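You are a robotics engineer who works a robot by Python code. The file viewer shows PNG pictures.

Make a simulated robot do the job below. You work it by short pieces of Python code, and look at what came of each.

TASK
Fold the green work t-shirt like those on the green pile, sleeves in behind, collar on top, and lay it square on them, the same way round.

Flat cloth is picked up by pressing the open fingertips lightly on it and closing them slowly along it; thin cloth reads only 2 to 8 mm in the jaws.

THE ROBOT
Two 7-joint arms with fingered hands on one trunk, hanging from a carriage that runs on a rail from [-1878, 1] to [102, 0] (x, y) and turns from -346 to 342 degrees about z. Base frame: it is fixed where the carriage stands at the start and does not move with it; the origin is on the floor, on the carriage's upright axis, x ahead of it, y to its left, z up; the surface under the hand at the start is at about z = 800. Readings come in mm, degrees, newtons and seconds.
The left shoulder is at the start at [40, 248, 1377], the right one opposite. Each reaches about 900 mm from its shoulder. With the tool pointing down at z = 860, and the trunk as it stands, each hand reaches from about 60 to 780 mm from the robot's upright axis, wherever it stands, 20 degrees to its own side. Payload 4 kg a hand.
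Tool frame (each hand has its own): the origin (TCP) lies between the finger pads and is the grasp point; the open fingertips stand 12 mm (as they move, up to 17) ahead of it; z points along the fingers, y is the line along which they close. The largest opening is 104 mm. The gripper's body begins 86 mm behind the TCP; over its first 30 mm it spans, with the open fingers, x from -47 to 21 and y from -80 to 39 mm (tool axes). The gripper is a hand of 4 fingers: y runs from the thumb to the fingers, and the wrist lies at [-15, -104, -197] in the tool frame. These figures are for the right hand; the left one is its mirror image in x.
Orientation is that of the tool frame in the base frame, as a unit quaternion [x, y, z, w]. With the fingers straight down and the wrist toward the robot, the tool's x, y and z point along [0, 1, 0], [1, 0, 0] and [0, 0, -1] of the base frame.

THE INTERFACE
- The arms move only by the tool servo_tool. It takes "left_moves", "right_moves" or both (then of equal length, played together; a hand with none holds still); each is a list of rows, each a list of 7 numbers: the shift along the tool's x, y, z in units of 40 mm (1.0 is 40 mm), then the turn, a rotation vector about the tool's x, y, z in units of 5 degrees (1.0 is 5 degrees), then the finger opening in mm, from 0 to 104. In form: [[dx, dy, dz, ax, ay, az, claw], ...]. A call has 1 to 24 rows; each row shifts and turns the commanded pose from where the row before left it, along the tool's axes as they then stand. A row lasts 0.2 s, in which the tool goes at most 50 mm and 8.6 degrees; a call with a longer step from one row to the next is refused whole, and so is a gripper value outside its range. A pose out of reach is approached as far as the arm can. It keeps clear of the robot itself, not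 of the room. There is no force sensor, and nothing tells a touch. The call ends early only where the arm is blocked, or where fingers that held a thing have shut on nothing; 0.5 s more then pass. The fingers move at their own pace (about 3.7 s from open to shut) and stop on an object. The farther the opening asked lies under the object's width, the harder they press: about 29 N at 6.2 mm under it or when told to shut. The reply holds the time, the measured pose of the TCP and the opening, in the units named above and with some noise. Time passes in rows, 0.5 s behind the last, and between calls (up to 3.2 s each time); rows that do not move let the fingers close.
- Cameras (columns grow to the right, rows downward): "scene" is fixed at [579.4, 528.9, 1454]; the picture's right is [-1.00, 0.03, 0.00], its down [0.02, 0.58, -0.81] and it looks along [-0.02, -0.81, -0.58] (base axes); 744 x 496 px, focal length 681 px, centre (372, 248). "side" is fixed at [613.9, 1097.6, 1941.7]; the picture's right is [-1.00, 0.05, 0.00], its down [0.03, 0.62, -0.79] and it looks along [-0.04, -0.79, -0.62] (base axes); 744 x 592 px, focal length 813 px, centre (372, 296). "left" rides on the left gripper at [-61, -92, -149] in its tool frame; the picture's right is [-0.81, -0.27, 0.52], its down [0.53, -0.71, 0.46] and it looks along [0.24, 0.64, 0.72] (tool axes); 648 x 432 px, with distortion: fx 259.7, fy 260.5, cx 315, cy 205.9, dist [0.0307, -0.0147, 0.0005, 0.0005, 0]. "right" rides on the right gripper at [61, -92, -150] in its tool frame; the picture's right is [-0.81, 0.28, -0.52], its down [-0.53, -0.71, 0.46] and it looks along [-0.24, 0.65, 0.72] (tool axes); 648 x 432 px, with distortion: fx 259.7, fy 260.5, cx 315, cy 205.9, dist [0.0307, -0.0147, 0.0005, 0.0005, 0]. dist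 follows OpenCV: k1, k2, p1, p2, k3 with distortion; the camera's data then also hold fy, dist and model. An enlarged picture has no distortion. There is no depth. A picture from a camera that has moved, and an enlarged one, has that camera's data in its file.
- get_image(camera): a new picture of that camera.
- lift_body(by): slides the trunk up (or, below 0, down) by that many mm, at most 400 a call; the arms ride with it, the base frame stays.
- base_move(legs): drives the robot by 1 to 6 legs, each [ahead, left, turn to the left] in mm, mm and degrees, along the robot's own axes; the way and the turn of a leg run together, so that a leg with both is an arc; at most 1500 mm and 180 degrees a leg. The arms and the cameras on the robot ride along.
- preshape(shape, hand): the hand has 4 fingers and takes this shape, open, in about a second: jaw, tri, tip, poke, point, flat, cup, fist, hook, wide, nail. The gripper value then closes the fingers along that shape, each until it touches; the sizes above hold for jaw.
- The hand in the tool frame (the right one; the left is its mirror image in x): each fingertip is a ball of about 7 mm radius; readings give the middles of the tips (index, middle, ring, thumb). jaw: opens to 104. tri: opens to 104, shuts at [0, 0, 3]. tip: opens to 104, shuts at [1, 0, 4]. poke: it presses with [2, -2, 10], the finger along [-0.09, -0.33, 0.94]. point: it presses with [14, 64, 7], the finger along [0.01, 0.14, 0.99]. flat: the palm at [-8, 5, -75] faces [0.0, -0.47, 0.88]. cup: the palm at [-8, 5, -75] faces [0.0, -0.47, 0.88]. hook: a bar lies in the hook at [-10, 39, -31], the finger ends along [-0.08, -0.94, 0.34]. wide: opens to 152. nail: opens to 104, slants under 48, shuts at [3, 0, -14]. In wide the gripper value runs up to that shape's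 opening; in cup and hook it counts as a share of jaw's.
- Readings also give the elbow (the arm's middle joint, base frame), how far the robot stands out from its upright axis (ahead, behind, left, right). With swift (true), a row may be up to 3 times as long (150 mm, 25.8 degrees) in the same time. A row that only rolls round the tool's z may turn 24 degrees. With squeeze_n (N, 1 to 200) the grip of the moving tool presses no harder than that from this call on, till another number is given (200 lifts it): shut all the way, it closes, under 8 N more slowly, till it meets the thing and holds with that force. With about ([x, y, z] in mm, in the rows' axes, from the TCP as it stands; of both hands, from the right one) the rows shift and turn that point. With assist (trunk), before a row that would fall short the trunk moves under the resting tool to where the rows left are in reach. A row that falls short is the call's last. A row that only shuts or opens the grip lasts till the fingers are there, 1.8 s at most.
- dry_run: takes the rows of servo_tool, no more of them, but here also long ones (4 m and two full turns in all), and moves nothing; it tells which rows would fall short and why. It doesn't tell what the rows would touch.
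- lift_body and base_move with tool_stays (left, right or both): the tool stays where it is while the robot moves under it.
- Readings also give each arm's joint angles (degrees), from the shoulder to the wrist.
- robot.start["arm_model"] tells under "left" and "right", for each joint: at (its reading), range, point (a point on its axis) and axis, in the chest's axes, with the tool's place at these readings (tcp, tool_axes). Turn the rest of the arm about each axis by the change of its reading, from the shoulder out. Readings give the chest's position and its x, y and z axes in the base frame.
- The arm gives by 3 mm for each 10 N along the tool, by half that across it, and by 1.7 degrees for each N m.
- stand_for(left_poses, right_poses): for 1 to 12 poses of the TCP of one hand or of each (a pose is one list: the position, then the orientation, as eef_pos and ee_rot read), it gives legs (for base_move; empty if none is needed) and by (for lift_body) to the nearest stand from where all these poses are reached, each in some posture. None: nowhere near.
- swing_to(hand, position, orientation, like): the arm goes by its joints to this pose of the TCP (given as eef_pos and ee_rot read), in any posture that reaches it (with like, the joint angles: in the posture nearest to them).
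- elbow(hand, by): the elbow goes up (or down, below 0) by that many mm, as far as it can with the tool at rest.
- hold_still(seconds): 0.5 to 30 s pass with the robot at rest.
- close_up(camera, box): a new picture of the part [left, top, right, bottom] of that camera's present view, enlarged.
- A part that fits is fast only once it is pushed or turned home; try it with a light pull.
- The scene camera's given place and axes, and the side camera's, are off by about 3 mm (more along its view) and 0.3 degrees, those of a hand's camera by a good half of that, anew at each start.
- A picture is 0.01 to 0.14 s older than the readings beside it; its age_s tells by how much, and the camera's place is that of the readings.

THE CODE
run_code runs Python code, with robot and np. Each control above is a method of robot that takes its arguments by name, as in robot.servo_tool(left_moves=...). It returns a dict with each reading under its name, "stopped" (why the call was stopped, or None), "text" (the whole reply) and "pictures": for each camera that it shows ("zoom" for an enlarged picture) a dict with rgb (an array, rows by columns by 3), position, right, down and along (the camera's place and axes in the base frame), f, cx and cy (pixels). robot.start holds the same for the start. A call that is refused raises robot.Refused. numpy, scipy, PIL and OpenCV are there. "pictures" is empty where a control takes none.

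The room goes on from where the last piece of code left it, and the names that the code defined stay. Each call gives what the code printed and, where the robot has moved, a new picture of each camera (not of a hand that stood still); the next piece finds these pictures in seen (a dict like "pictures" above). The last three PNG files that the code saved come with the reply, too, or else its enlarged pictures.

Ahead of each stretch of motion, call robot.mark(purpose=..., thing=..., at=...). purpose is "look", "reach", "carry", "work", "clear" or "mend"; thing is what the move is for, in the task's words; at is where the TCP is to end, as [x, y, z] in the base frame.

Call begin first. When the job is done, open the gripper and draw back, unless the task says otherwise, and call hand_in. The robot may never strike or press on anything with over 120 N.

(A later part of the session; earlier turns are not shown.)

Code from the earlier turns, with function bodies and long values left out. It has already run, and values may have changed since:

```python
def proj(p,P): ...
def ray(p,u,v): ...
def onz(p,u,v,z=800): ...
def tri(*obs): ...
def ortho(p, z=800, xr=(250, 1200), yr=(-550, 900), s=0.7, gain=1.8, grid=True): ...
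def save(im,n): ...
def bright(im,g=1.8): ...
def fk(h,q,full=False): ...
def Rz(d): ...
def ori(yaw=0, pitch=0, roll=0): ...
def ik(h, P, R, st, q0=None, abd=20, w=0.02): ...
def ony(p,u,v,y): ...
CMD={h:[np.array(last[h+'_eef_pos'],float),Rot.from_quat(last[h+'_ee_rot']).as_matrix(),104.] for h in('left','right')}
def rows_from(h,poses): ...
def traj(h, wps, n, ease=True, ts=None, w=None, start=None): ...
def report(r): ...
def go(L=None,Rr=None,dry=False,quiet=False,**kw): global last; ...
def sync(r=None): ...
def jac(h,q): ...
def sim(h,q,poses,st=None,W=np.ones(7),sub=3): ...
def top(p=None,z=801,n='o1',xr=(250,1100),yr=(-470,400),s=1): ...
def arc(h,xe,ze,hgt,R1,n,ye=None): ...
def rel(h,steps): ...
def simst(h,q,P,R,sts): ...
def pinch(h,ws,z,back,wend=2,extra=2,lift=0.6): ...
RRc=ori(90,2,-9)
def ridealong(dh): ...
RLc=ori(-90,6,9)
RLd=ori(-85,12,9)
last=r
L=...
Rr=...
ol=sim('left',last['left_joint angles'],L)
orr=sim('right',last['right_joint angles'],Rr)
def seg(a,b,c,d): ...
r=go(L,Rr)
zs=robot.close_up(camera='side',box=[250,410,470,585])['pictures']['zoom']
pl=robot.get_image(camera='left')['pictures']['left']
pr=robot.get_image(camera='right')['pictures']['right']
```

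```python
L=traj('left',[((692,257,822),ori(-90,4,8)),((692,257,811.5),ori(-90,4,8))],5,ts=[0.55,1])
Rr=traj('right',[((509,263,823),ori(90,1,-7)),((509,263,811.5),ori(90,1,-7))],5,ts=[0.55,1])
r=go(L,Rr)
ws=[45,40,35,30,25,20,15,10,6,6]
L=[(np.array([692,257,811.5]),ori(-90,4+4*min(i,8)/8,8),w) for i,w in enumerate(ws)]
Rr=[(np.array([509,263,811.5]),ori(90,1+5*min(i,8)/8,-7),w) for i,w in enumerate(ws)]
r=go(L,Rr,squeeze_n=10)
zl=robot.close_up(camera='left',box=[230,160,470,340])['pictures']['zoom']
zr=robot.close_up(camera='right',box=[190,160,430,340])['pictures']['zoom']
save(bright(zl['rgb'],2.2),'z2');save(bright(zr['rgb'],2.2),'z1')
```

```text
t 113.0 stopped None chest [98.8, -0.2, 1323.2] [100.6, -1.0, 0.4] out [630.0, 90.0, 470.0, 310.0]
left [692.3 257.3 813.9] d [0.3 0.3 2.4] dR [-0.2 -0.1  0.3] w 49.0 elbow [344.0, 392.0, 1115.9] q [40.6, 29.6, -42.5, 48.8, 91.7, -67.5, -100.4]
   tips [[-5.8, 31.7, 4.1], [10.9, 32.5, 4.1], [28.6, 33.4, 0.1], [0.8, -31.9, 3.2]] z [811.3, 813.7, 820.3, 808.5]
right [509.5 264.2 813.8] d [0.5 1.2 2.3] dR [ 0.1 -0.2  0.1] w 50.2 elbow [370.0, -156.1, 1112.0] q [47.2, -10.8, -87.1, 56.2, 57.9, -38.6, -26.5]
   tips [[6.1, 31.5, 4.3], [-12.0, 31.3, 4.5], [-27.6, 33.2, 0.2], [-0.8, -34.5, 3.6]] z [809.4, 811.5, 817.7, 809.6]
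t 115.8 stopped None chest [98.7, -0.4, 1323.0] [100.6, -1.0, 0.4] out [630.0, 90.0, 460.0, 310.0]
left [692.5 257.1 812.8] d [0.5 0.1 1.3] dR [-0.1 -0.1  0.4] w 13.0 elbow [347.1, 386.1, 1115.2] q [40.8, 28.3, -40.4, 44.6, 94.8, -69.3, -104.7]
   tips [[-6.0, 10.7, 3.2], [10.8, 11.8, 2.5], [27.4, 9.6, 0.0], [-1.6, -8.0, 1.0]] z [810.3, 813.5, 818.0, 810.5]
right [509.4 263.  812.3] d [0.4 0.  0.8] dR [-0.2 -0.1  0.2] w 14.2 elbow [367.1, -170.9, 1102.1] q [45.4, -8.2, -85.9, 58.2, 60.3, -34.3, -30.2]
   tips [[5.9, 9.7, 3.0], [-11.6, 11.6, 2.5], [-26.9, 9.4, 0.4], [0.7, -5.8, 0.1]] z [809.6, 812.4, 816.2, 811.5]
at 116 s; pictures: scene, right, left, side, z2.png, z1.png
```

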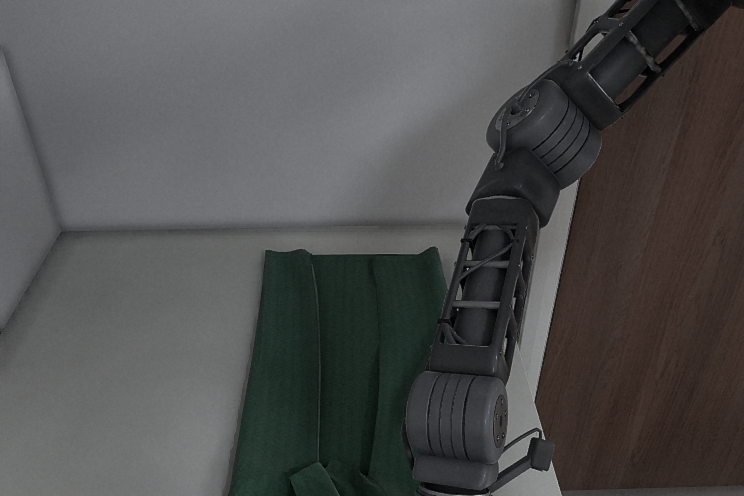

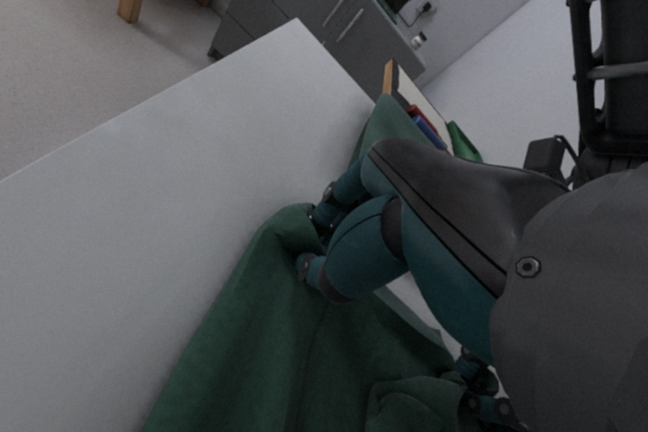

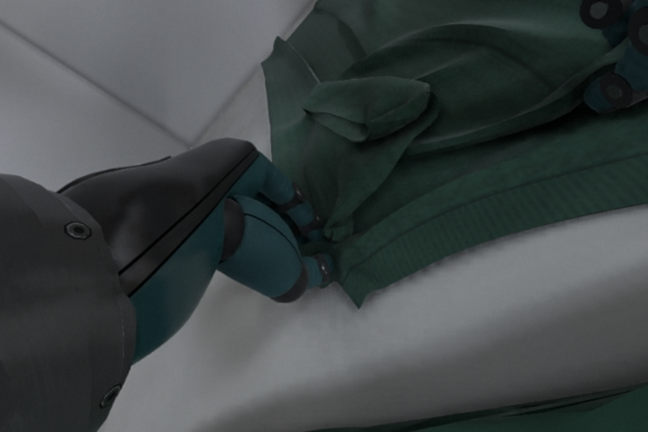

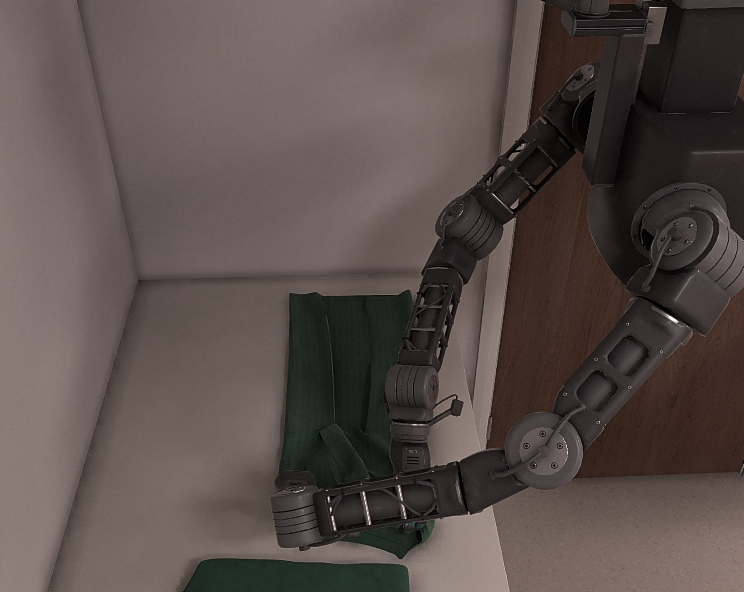

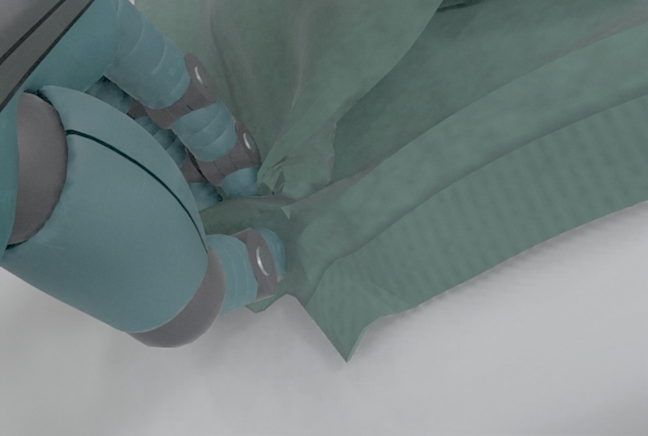

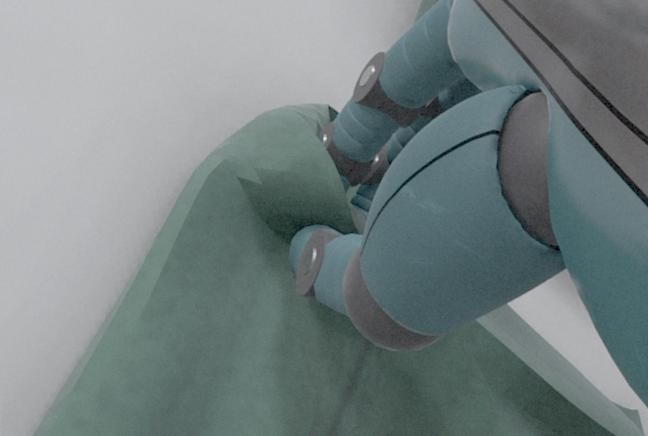

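```python
RLe=ori(-90,8,8); RRe=ori(90,6,-7)
robot.mark(purpose='work',thing='green work t-shirt (fold collar half over)',at=[690,-295,845])
L=[(np.array([692,257,z]),RLe,2) for z in (813,814,814,814,820,832,845)]; Rr=[(np.array([509,263,z]),RRe,2) for z in (813,814,814,814,820,832,845)]
r=go(L,Rr)
zl=robot.close_up(camera='left',box=[230,100,560,380])['pictures']['zoom']
zr=robot.close_up(camera='right',box=[190,160,430,340])['pictures']['zoom']
save(bright(zl['rgb'],2.2),'z2');save(bright(zr['rgb'],2.2),'z1'); p=top()
```

```text
t 117.9 stopped None chest [98.5, -0.5, 1323.0] [100.6, -1.0, 0.4] out [630.0, 90.0, 480.0, 310.0]
left [691.4 256.9 845.4] d [-0.6 -0.1  0.4] dR [-0.3 -0.1 -0.1] w 7.6 elbow [338.9, 403.0, 1118.9] q [40.0, 31.7, -39.6, 52.5, 94.6, -70.9, -99.4]
   tips [[-5.5, 9.7, 4.4], [11.4, 10.5, 3.2], [28.3, 6.4, 1.1], [-1.6, -8.0, 1.0]] z [841.7, 845.4, 849.2, 843.0]
right [509.5 262.7 845.9] d [ 0.5 -0.3  0.9] dR [-0.2 -0.1  0.1] w 8.2 elbow [375.9, -182.7, 1109.0] q [47.4, -6.0, -84.7, 64.9, 57.5, -38.2, -25.0]
   tips [[5.9, 8.6, 2.9], [-11.7, 9.8, 3.0], [-27.5, 6.2, 0.1], [0.8, -6.1, 0.1]] z [843.2, 845.4, 849.8, 845.1]
at 118 s; pictures: scene, right, left, side, z2.png, z1.png, o1.png
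```

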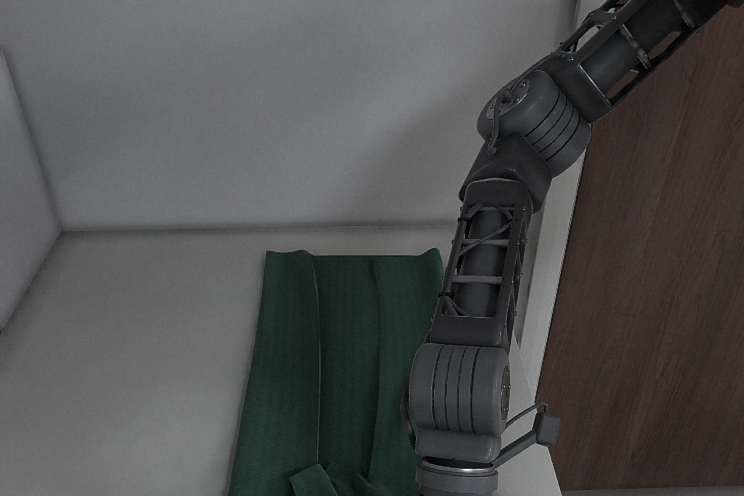

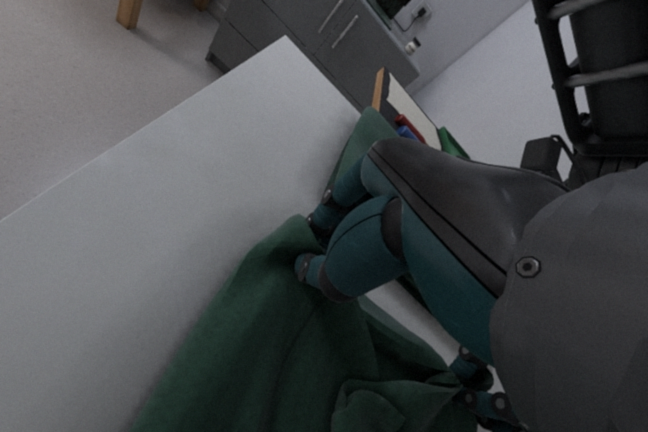

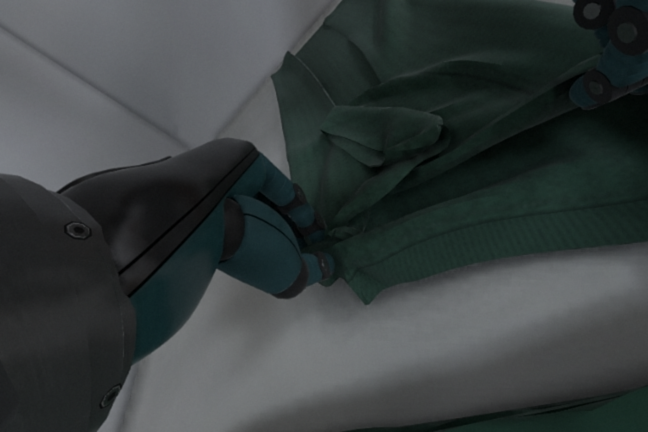

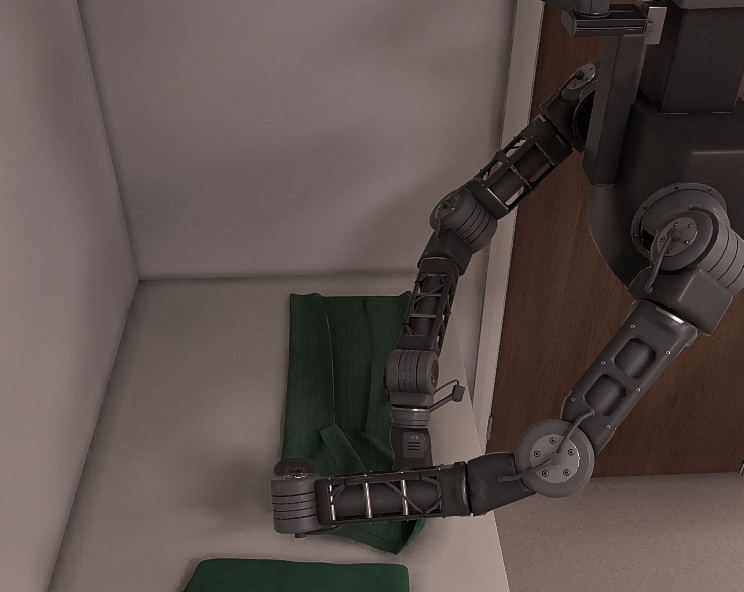

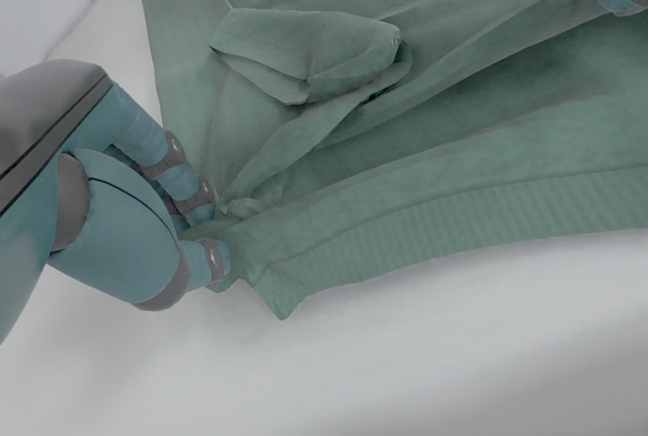

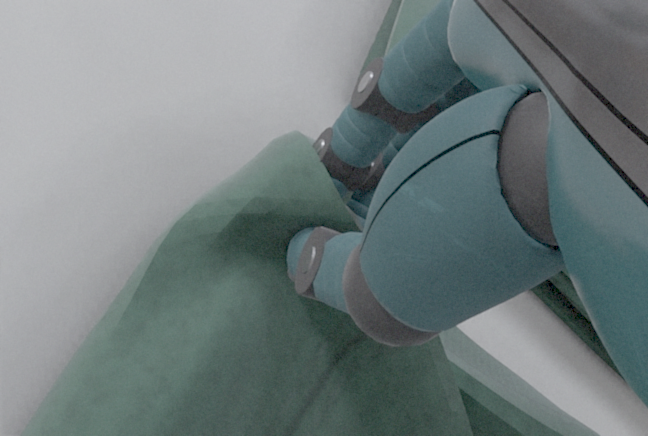

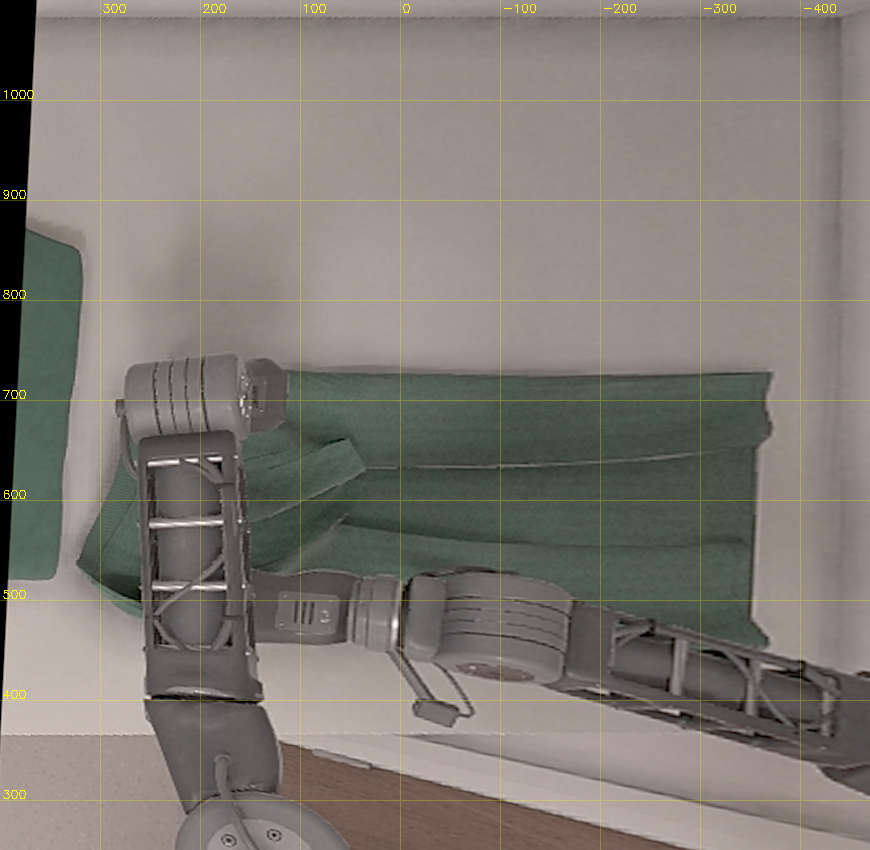

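```python
zl=robot.close_up(camera='left',box=[440,0,648,260])['pictures']['zoom']
zs=robot.close_up(camera='side',box=[320,480,460,570])['pictures']['zoom']
zr=robot.close_up(camera='right',box=[280,250,540,432])['pictures']['zoom']
save(bright(zl['rgb'],2.6),'z2');save(bright(zs['rgb'],2.2),'z1');save(bright(zr['rgb'],2.4),'z3')
```

```text
at 118 s; pictures: z2.png, z1.png, z3.png
```

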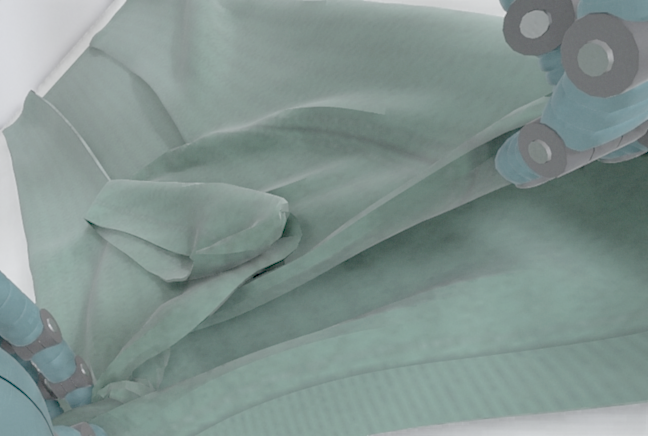

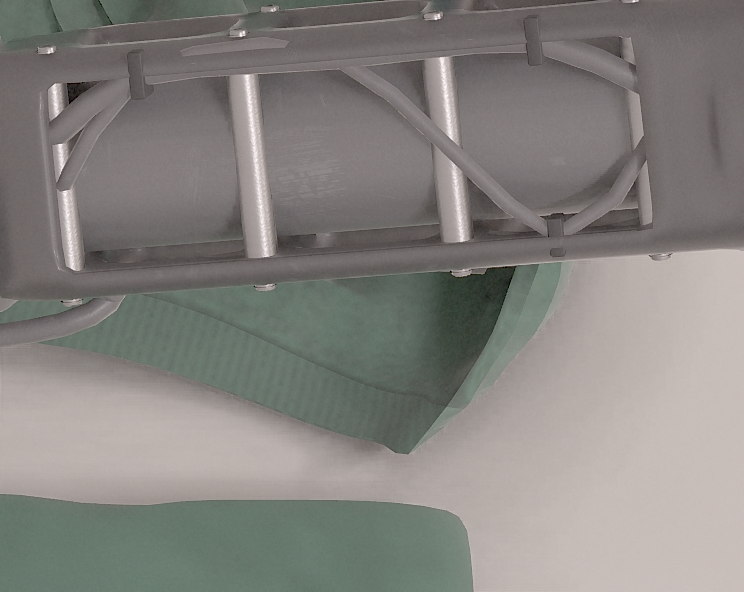

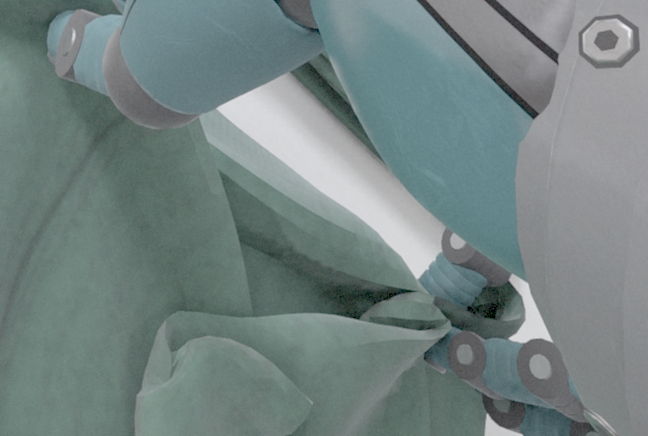

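```python
robot.mark(purpose='mend',thing='green work t-shirt (near shoulder grip)',at=[506,274,812])
RRf=ori(90,-1,-7)
Rr=traj('right',[((505,263,820),ori(90,3,-7))],4)
Rr+=[(np.array([505,263+d,820.+dz]),ori(90,p_,-7),w) for d,dz,p_,w in ((1,0,2,14),(3,0,1,26),(5,1,0,38),(8,2,-1,50),(10,3,-1,52),(11,3,-1,52))]
r=go(None,Rr)
zs=robot.close_up(camera='side',box=[320,480,460,570])['pictures']['zoom']
zr=robot.close_up(camera='right',box=[190,160,430,340])['pictures']['zoom']
zl=robot.close_up(camera='left',box=[440,0,648,260])['pictures']['zoom']
save(bright(zl['rgb'],2.6),'z2');save(bright(zs['rgb'],2.2),'z1');save(bright(zr['rgb'],2.4),'z3')
```

```text
t 120.9 stopped None chest [98.5, -0.3, 1323.0] [100.6, -1.0, 0.4] out [630.0, 90.0, 480.0, 320.0]
left [691.5 257.3 845.4] d [-0.5  0.3  0.4] dR [-0.3 -0.1 -0.1] w 5.8 elbow [338.9, 403.0, 1118.9] q [40.1, 31.7, -39.6, 52.4, 94.6, -71.0, -99.5]
   tips [[-5.5, 9.7, 4.4], [10.7, 10.3, 4.2], [28.3, 6.4, 1.1], [-1.8, -6.0, 2.6]] z [841.7, 844.3, 849.2, 841.7]
right [504.7 274.4 823.1] d [-0.3  0.4  0.1] dR [ 0.1 -0.2  0.2] w 50.7 elbow [369.0, -142.3, 1116.8] q [47.8, -13.3, -86.7, 55.0, 56.0, -41.6, -24.6]
   tips [[6.0, 32.1, 3.9], [-11.1, 33.2, 4.4], [-26.5, 32.3, -0.4], [-0.1, -34.0, 3.0]] z [818.0, 819.6, 826.3, 820.7]
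at 123 s; pictures: scene, right, side, z2.png, z1.png, z3.png
```

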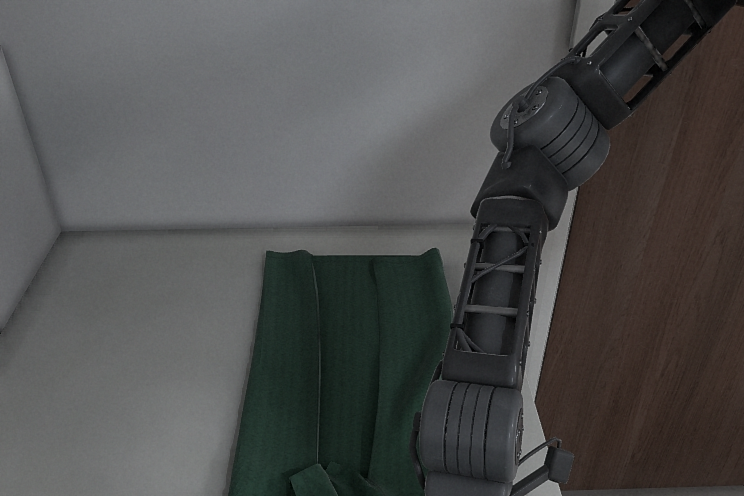

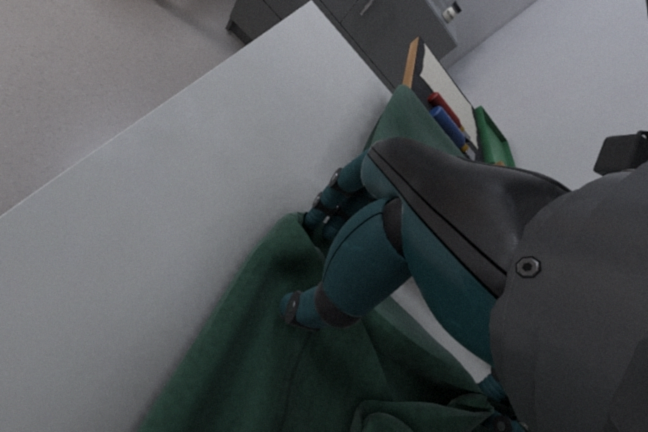

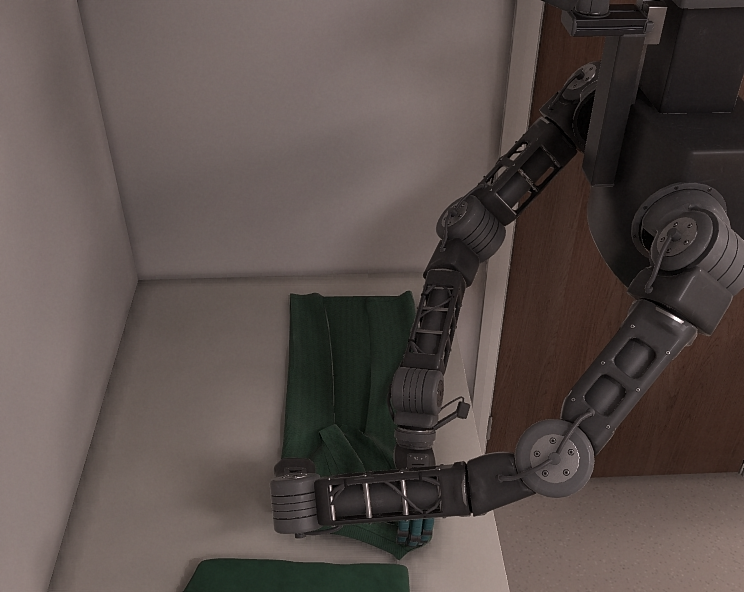

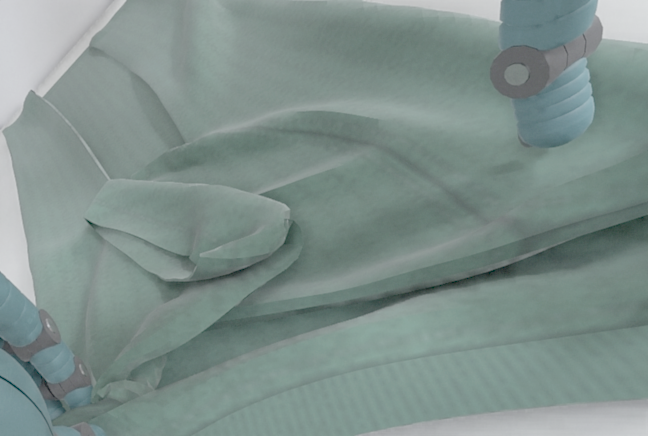

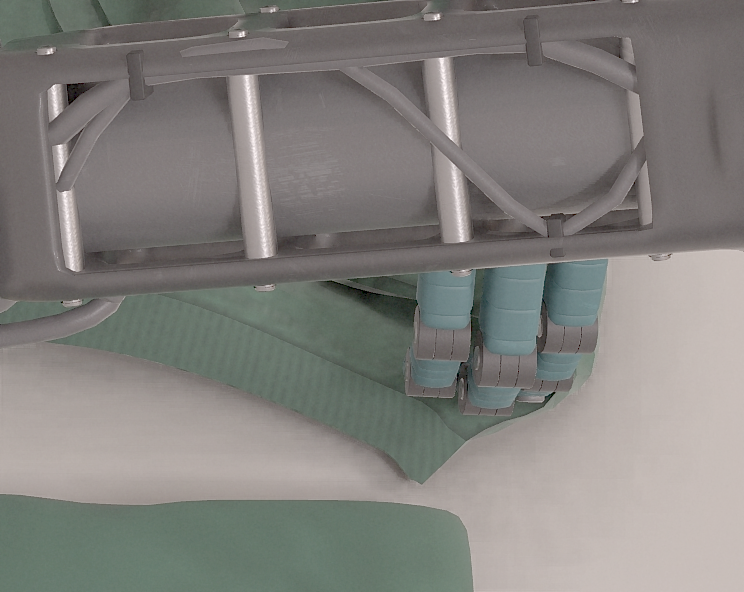

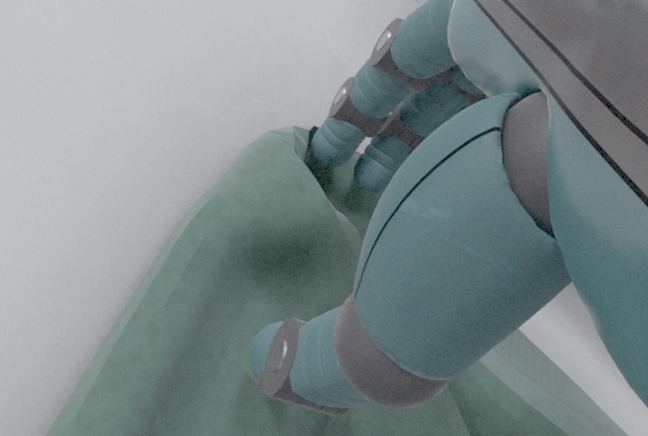

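```python
Rr=traj('right',[((510,272,818),ori(90,-1.5,-3)),((510,272,810.3),ori(90,-1.5,-3))],4,ts=[0.5,1])
r=go(None,Rr)
ws=[46,41,36,31,26,21,16,11,6,6]
Rr=[(np.array([510,272,810.0]),ori(90,-1.5+5.5*(min(i,8)/8)**1.5,-3),w) for i,w in enumerate(ws)]
r=go(None,Rr,squeeze_n=14)
zs=robot.close_up(camera='side',box=[320,480,460,570])['pictures']['zoom']
zr=robot.close_up(camera='right',box=[190,160,430,340])['pictures']['zoom']
zl=robot.close_up(camera='left',box=[440,0,648,260])['pictures']['zoom']
save(bright(zl['rgb'],2.6),'z2');save(bright(zs['rgb'],2.2),'z1');save(bright(zr['rgb'],2.4),'z3')
```

```text
t 128.3 stopped None chest [98.6, -0.4, 1323.1] [100.6, -1.0, 0.4] out [630.0, 90.0, 480.0, 320.0]
left [691.7 257.4 845.3] d [-0.3  0.4  0.3] dR [-0.3 -0.1 -0.1] w 5.8 elbow [338.9, 403.0, 1118.9] q [40.1, 31.6, -39.6, 52.3, 94.6, -71.0, -99.5]
   tips [[-5.5, 9.7, 4.4], [10.7, 10.3, 4.2], [28.3, 6.4, 1.1], [-1.8, -6.0, 2.6]] z [841.6, 844.2, 849.1, 841.6]
right [510.7 273.1 812.8] d [0.7 1.1 2.5] dR [ 0.4 -0.3 -0.1] w 51.3 elbow [364.0, -127.9, 1120.0] q [47.3, -16.1, -84.1, 47.6, 63.0, -42.3, -32.2]
   tips [[5.1, 31.8, 4.5], [-11.1, 33.2, 4.4], [-26.5, 32.3, -0.4], [-0.1, -34.0, 3.0]] z [807.4, 808.4, 814.1, 810.5]
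t 131.0 stopped None chest [98.6, -0.3, 1323.0] [100.6, -1.1, 0.4] out [630.0, 90.0, 480.0, 320.0]
left [691.7 257.7 845.5] d [-0.3  0.7  0.5] dR [-0.3 -0.1 -0.1] w 5.8 elbow [338.9, 403.0, 1118.9] q [40.1, 31.6, -39.6, 52.3, 94.6, -71.0, -99.5]
   tips [[-5.5, 9.7, 4.4], [10.7, 10.3, 4.2], [27.9, 4.0, 1.2], [-1.8, -6.0, 2.6]] z [841.8, 844.4, 848.8, 841.8]
right [510.5 272.9 812.3] d [0.5 0.9 2.3] dR [-0.1 -0.2  0.1] w 10.9 elbow [366.9, -146.2, 1113.9] q [47.0, -12.7, -85.5, 50.8, 68.0, -37.1, -35.1]
   tips [[4.9, 9.5, 3.0], [-10.7, 12.5, 3.1], [-26.9, 8.4, 1.5], [1.2, -5.6, -0.1]] z [809.7, 810.7, 812.9, 812.0]
at 131 s; pictures: scene, right, side, z2.png, z1.png, z3.png
```

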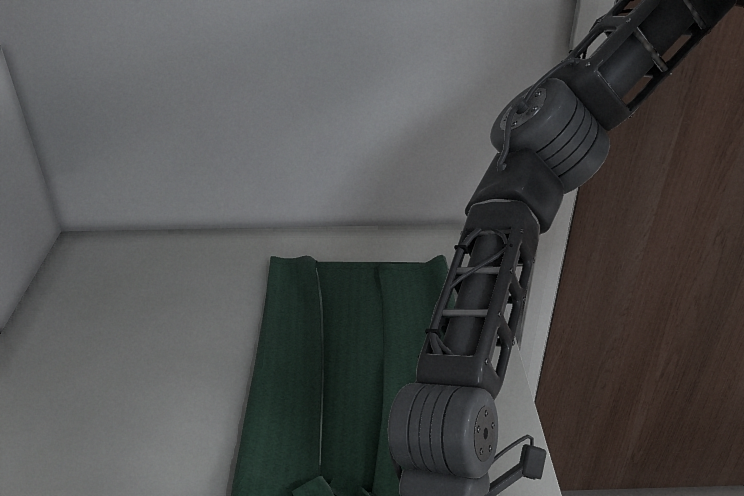

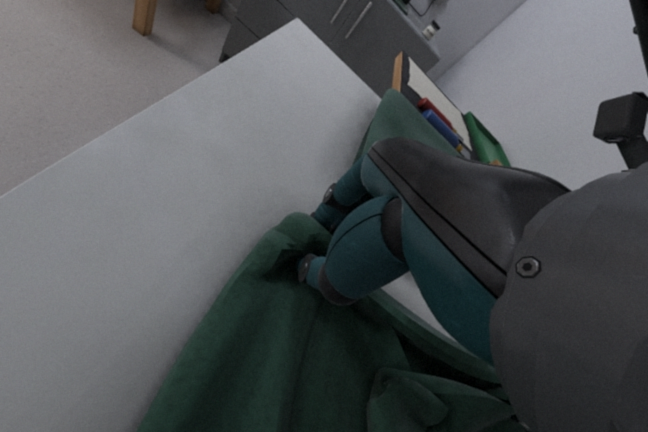

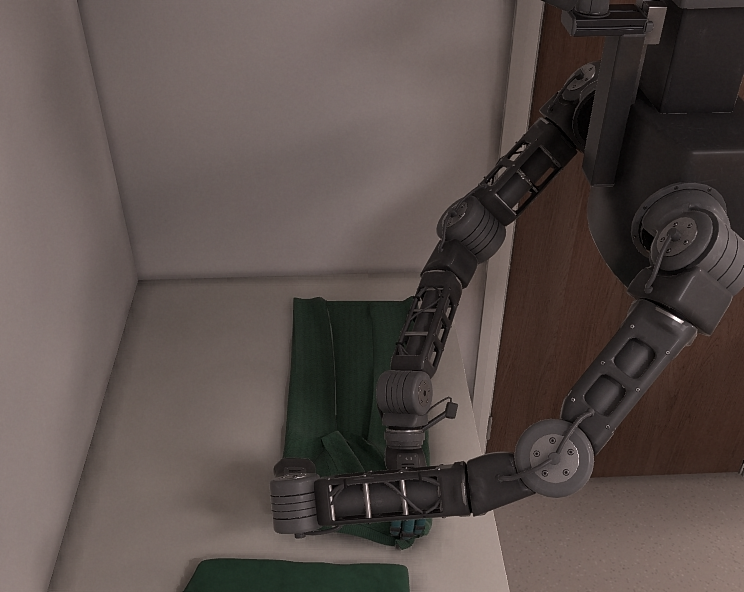

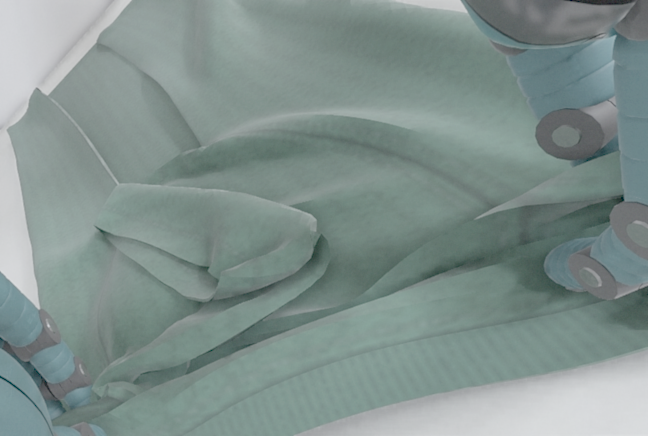

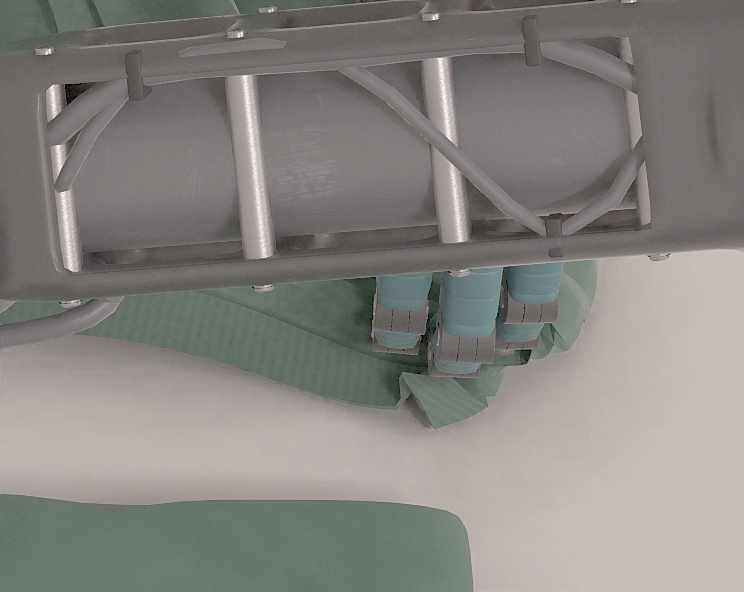

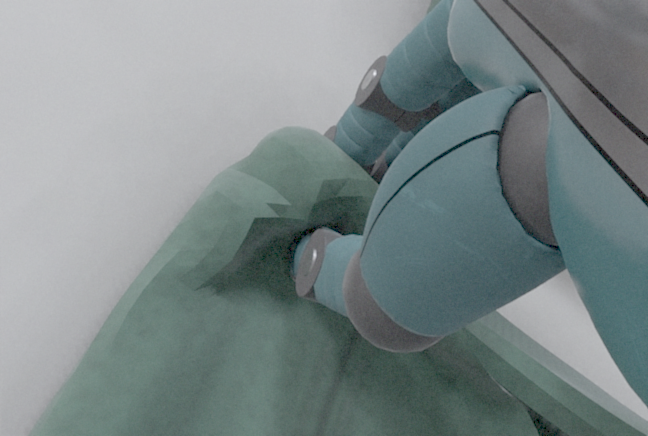

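```python
robot.mark(purpose='work',thing='green work t-shirt (fold collar half over)',at=[680,-270,845])
RRe=ori(90,4,-3)
Rr=[(np.array([510,272,z]),RRe,2) for z in (813,814,814,820,832,845)]
r=go(None,Rr,squeeze_n=10)
zs=robot.close_up(camera='side',box=[320,480,460,570])['pictures']['zoom']
save(bright(zs['rgb'],2.2),'z1'); p=top()
pc=robot.get_image(camera='scene')['pictures']['scene']
save(ortho(pc,z=806,xr=(380,900),yr=(-420,150),s=1.3),'o3')
```

```text
t 132.7 stopped None chest [98.4, -0.4, 1323.0] [100.6, -1.0, 0.4] out [630.0, 90.0, 480.0, 310.0]
left [691.4 257.7 845.5] d [-0.6  0.7  0.5] dR [-0.3 -0.1 -0.1] w 5.8 elbow [338.9, 403.0, 1118.9] q [40.1, 31.6, -39.6, 52.3, 94.6, -71.0, -99.5]
   tips [[-5.5, 9.7, 4.4], [10.7, 10.3, 4.2], [27.9, 4.0, 1.2], [-1.8, -6.0, 2.6]] z [841.8, 844.4, 848.8, 841.8]
right [510.5 272.2 845. ] d [0.5 0.2 0. ] dR [-0.2 -0.2  0.1] w 5.0 elbow [378.9, -159.9, 1120.0] q [49.4, -10.1, -85.0, 58.1, 65.1, -40.4, -28.8]
   tips [[5.9, 9.0, 3.4], [-10.8, 9.3, 4.8], [-26.7, 5.0, 0.2], [1.2, -6.1, 2.0]] z [841.9, 841.4, 846.6, 842.5]
at 135 s; pictures: scene, right, side, z1.png, o1.png, o3.png
```

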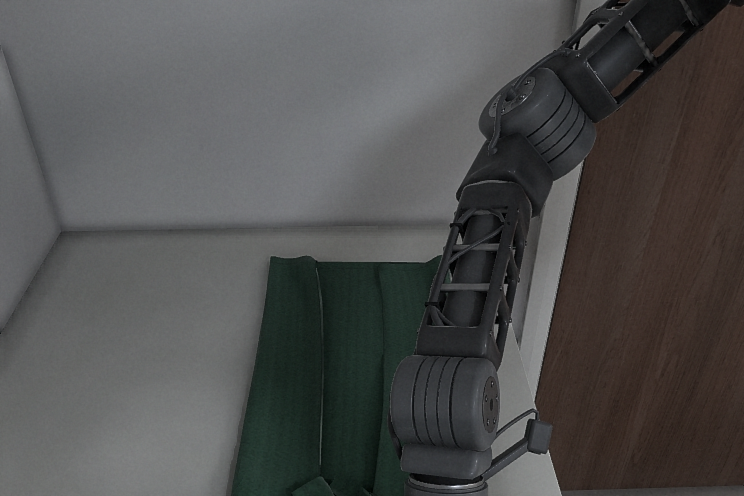

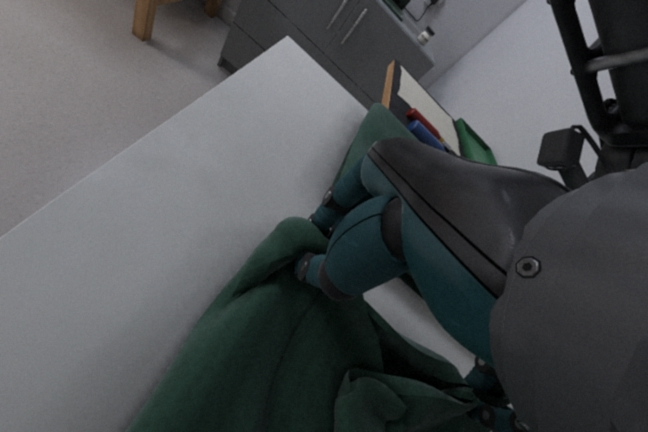

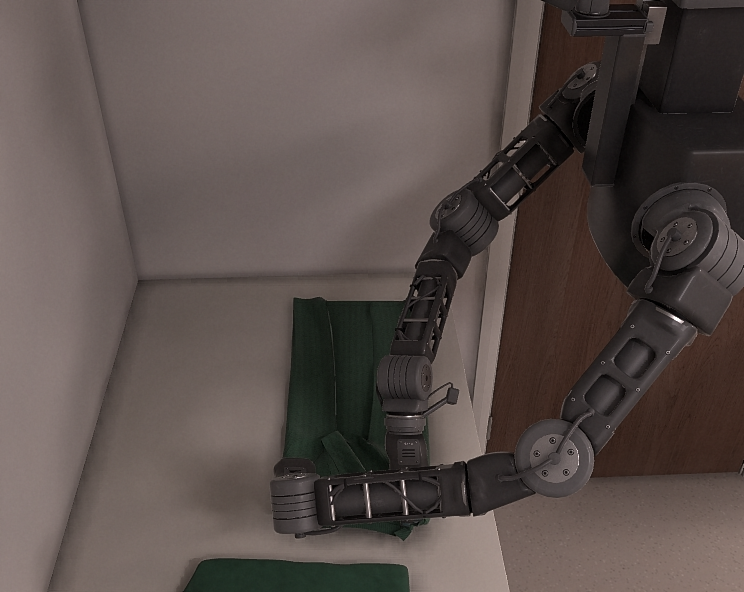

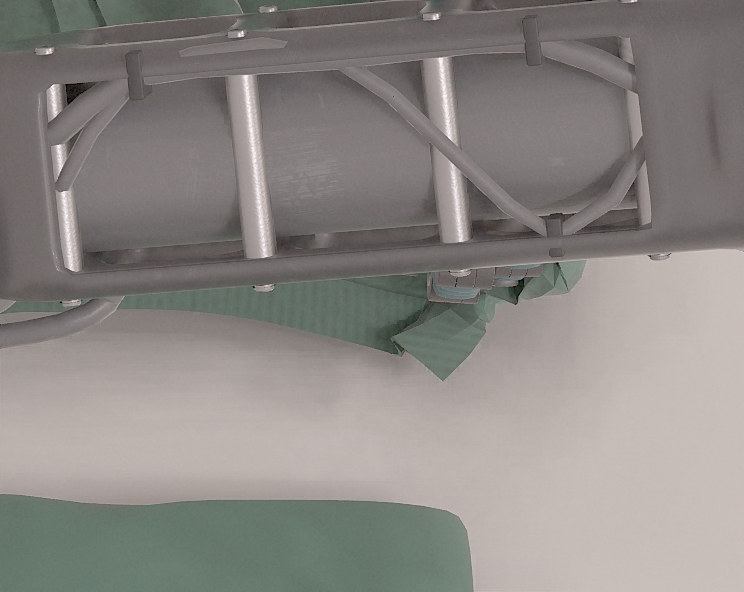

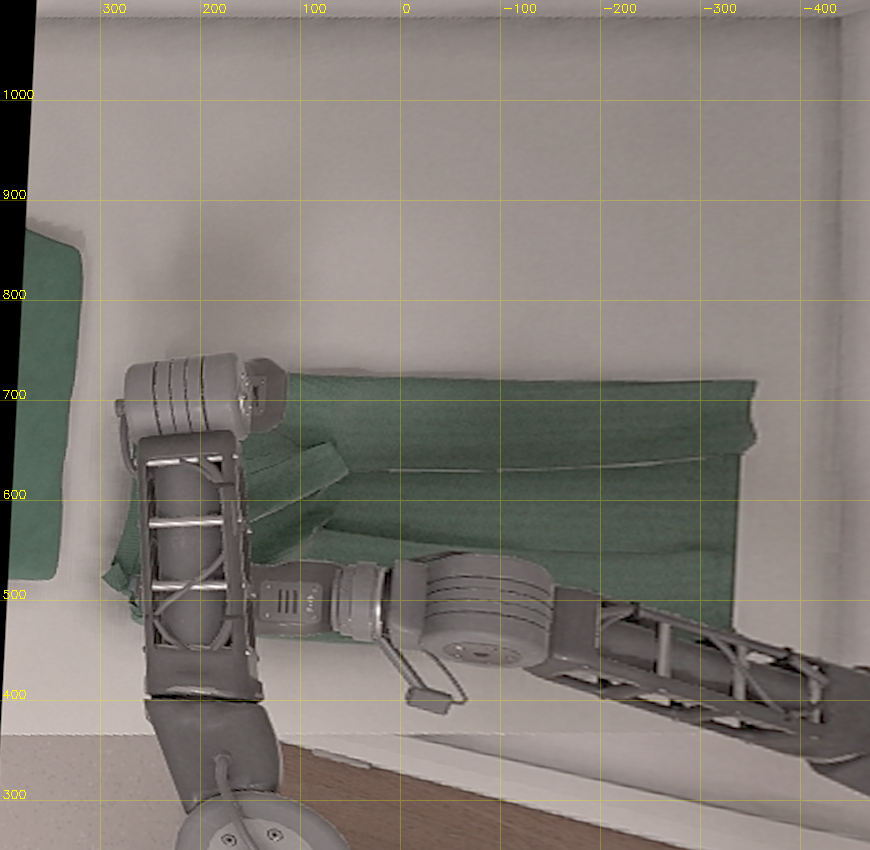

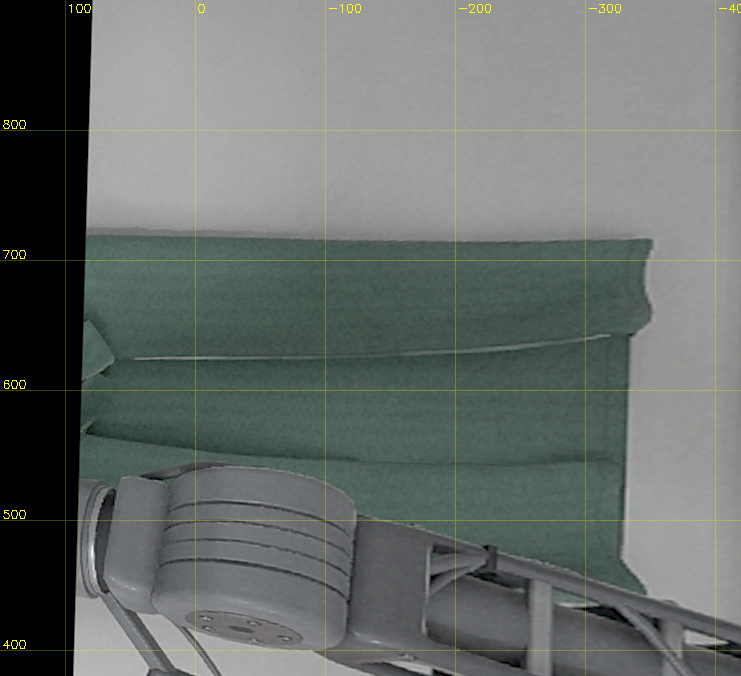

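```python
L1=traj('left',[((690,200,935),ori(-90,10,10)),((686,115,1028),ori(-90,12,14)),((680,-5,1078),ori(-90,14,18))],13,ts=[0.28,0.62,1])
R1=traj('right',[((508,212,935),ori(90,0,-8)),((504,122,1026),ori(90,-4,-15)),((498,0,1072),ori(90,-8,-22))],13,ts=[0.28,0.62,1])
ol=sim('left',last['left_joint angles'],L1); orr=sim('right',last['right_joint angles'],R1)
print(ol[-1],'\n',orr[-1])
sts=[(98.5,-30*s,1323) for s in np.linspace(0,1,10)]
a_=simst('left',ol[-1][0],L1[-1][0],L1[-1][1],sts); b_=simst('right',orr[-1][0],R1[-1][0],R1[-1][1],sts)
print(a_[-1],'\n',b_[-1])
st2=(98.5,-30,1323)
L2=traj('left',[((674,-108,1020),ori(-90,12,15)),((669,-208,918),ori(-90,10,11)),((666,-270,850),ori(-90,8,8)),((666,-345,845),ori(-90,18,8))],16,start=L1[-1])
R2=traj('right',[((492,-95,1015),ori(90,-8,-18)),((487,-192,915),ori(90,-10,-12)),((484,-250,850),ori(90,-10,-8)),((484,-345,845),ori(90,-14,-8))],16,start=R1[-1])
for x,y in list(zip(sim('left',a_[-1][0],L2,st2),sim('right',b_[-1][0],R2,st2)))[1::3]: print('L',x,'\nR',y)
go(L1,R1,dry=True)
```

```text
(array([ 48.8,  24.7, -46.5,  91.9,  75.9, -61.5, -50.8]), array([ 379.,  365., 1138.]), array([ 633.,  143., 1239.]), 0.0) 
 (array([ 67.9,  38.4, -78.1, 129.1,  57.5, -68.3,  -8.7]), array([ 396., -424., 1226.]), array([ 438.,  -77., 1273.]), 0.0)
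(array([  9.7,  76.7, -17.6, 120.7,  86.1, -37.3, -35.7]), array([ 451.,  445., 1246.]), array([ 633.,  143., 1239.]), 0.0) 
 (array([ 71.3,   4.9, -82.9, 105.2,  67.6, -65. , -30.3]), array([ 279., -388., 1222.]), array([ 438.,  -77., 1273.]), 0.0)
L (array([ 16.7,  67.8, -23.1, 118.8,  77.5, -43.4, -31.8]), array([ 462.,  418., 1203.]), array([ 634.,  111., 1228.]), 0.0) 
R (array([ 70.1,   9.4, -83.1, 106.5,  69.2, -64.2, -33.4]), array([ 263., -408., 1216.]), array([ 440., -106., 1260.]), 0.0)
L (array([ 25.9,  52.2, -33.2, 111.4,  64.9, -49.7, -27.9]), array([ 480.,  350., 1143.]), array([ 637.,   37., 1190.]), 0.0) 
R (array([ 66.8,  18.9, -83.8, 106.8,  73.3, -61.7, -42.4]), array([ 224., -447., 1202.]), array([ 445., -173., 1219.]), 0.0)
L (array([ 30.7,  37.1, -41.7,  96.4,  57.5, -48.6, -29.7]), array([ 484.,  271., 1102.]), array([ 644.,  -43., 1121.]), 0.0) 
R (array([ 62.6,  25.4, -86.1, 100.4,  77.5, -59.3, -54.5]), array([ 189., -468., 1184.]), array([ 457., -240., 1150.]), 0.0)
L (array([ 35.3,  22. , -47.5,  73.6,  57.1, -43.2, -37. ]), array([ 477.,  184., 1083.]), array([ 651., -120., 1039.]), 0.0) 
R (array([ 57.6,  27.3, -87.4,  87.6,  83.4, -57.2, -69.4]), array([ 170., -468., 1162.]), array([ 469., -306., 1068.]), 0.0)
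L (array([ 38.6,  12. , -47.1,  58.5,  64.4, -35.8, -48. ]), array([ 468.,  125., 1084.]), array([ 653., -166., 1011.]), 0.0) 
R (array([ 58.3,  31. , -86.5,  82.9,  86.6, -59.3, -77.8]), array([ 156., -482., 1170.]), array([ 471., -368., 1061.]), 0.0)
left_moves max step 39.1 1.4
right_moves max step 39.8 2.4
every row is in reach
left fingertips at the last pose, as now bent (base frame): [[675.0, -15.0, 1076.0], [691.0, -14.0, 1081.0], [707.0, -7.0, 1088.0], [678.0, 1.0, 1075.0]]
right fingertips at the last pose, as now bent (base frame): [[495.0, 8.0, 1065.0], [511.0, 9.0, 1072.0], [524.0, 5.0, 1081.0], [498.0, -6.0, 1071.0]]
at 135 s; pictures: scene, side
```

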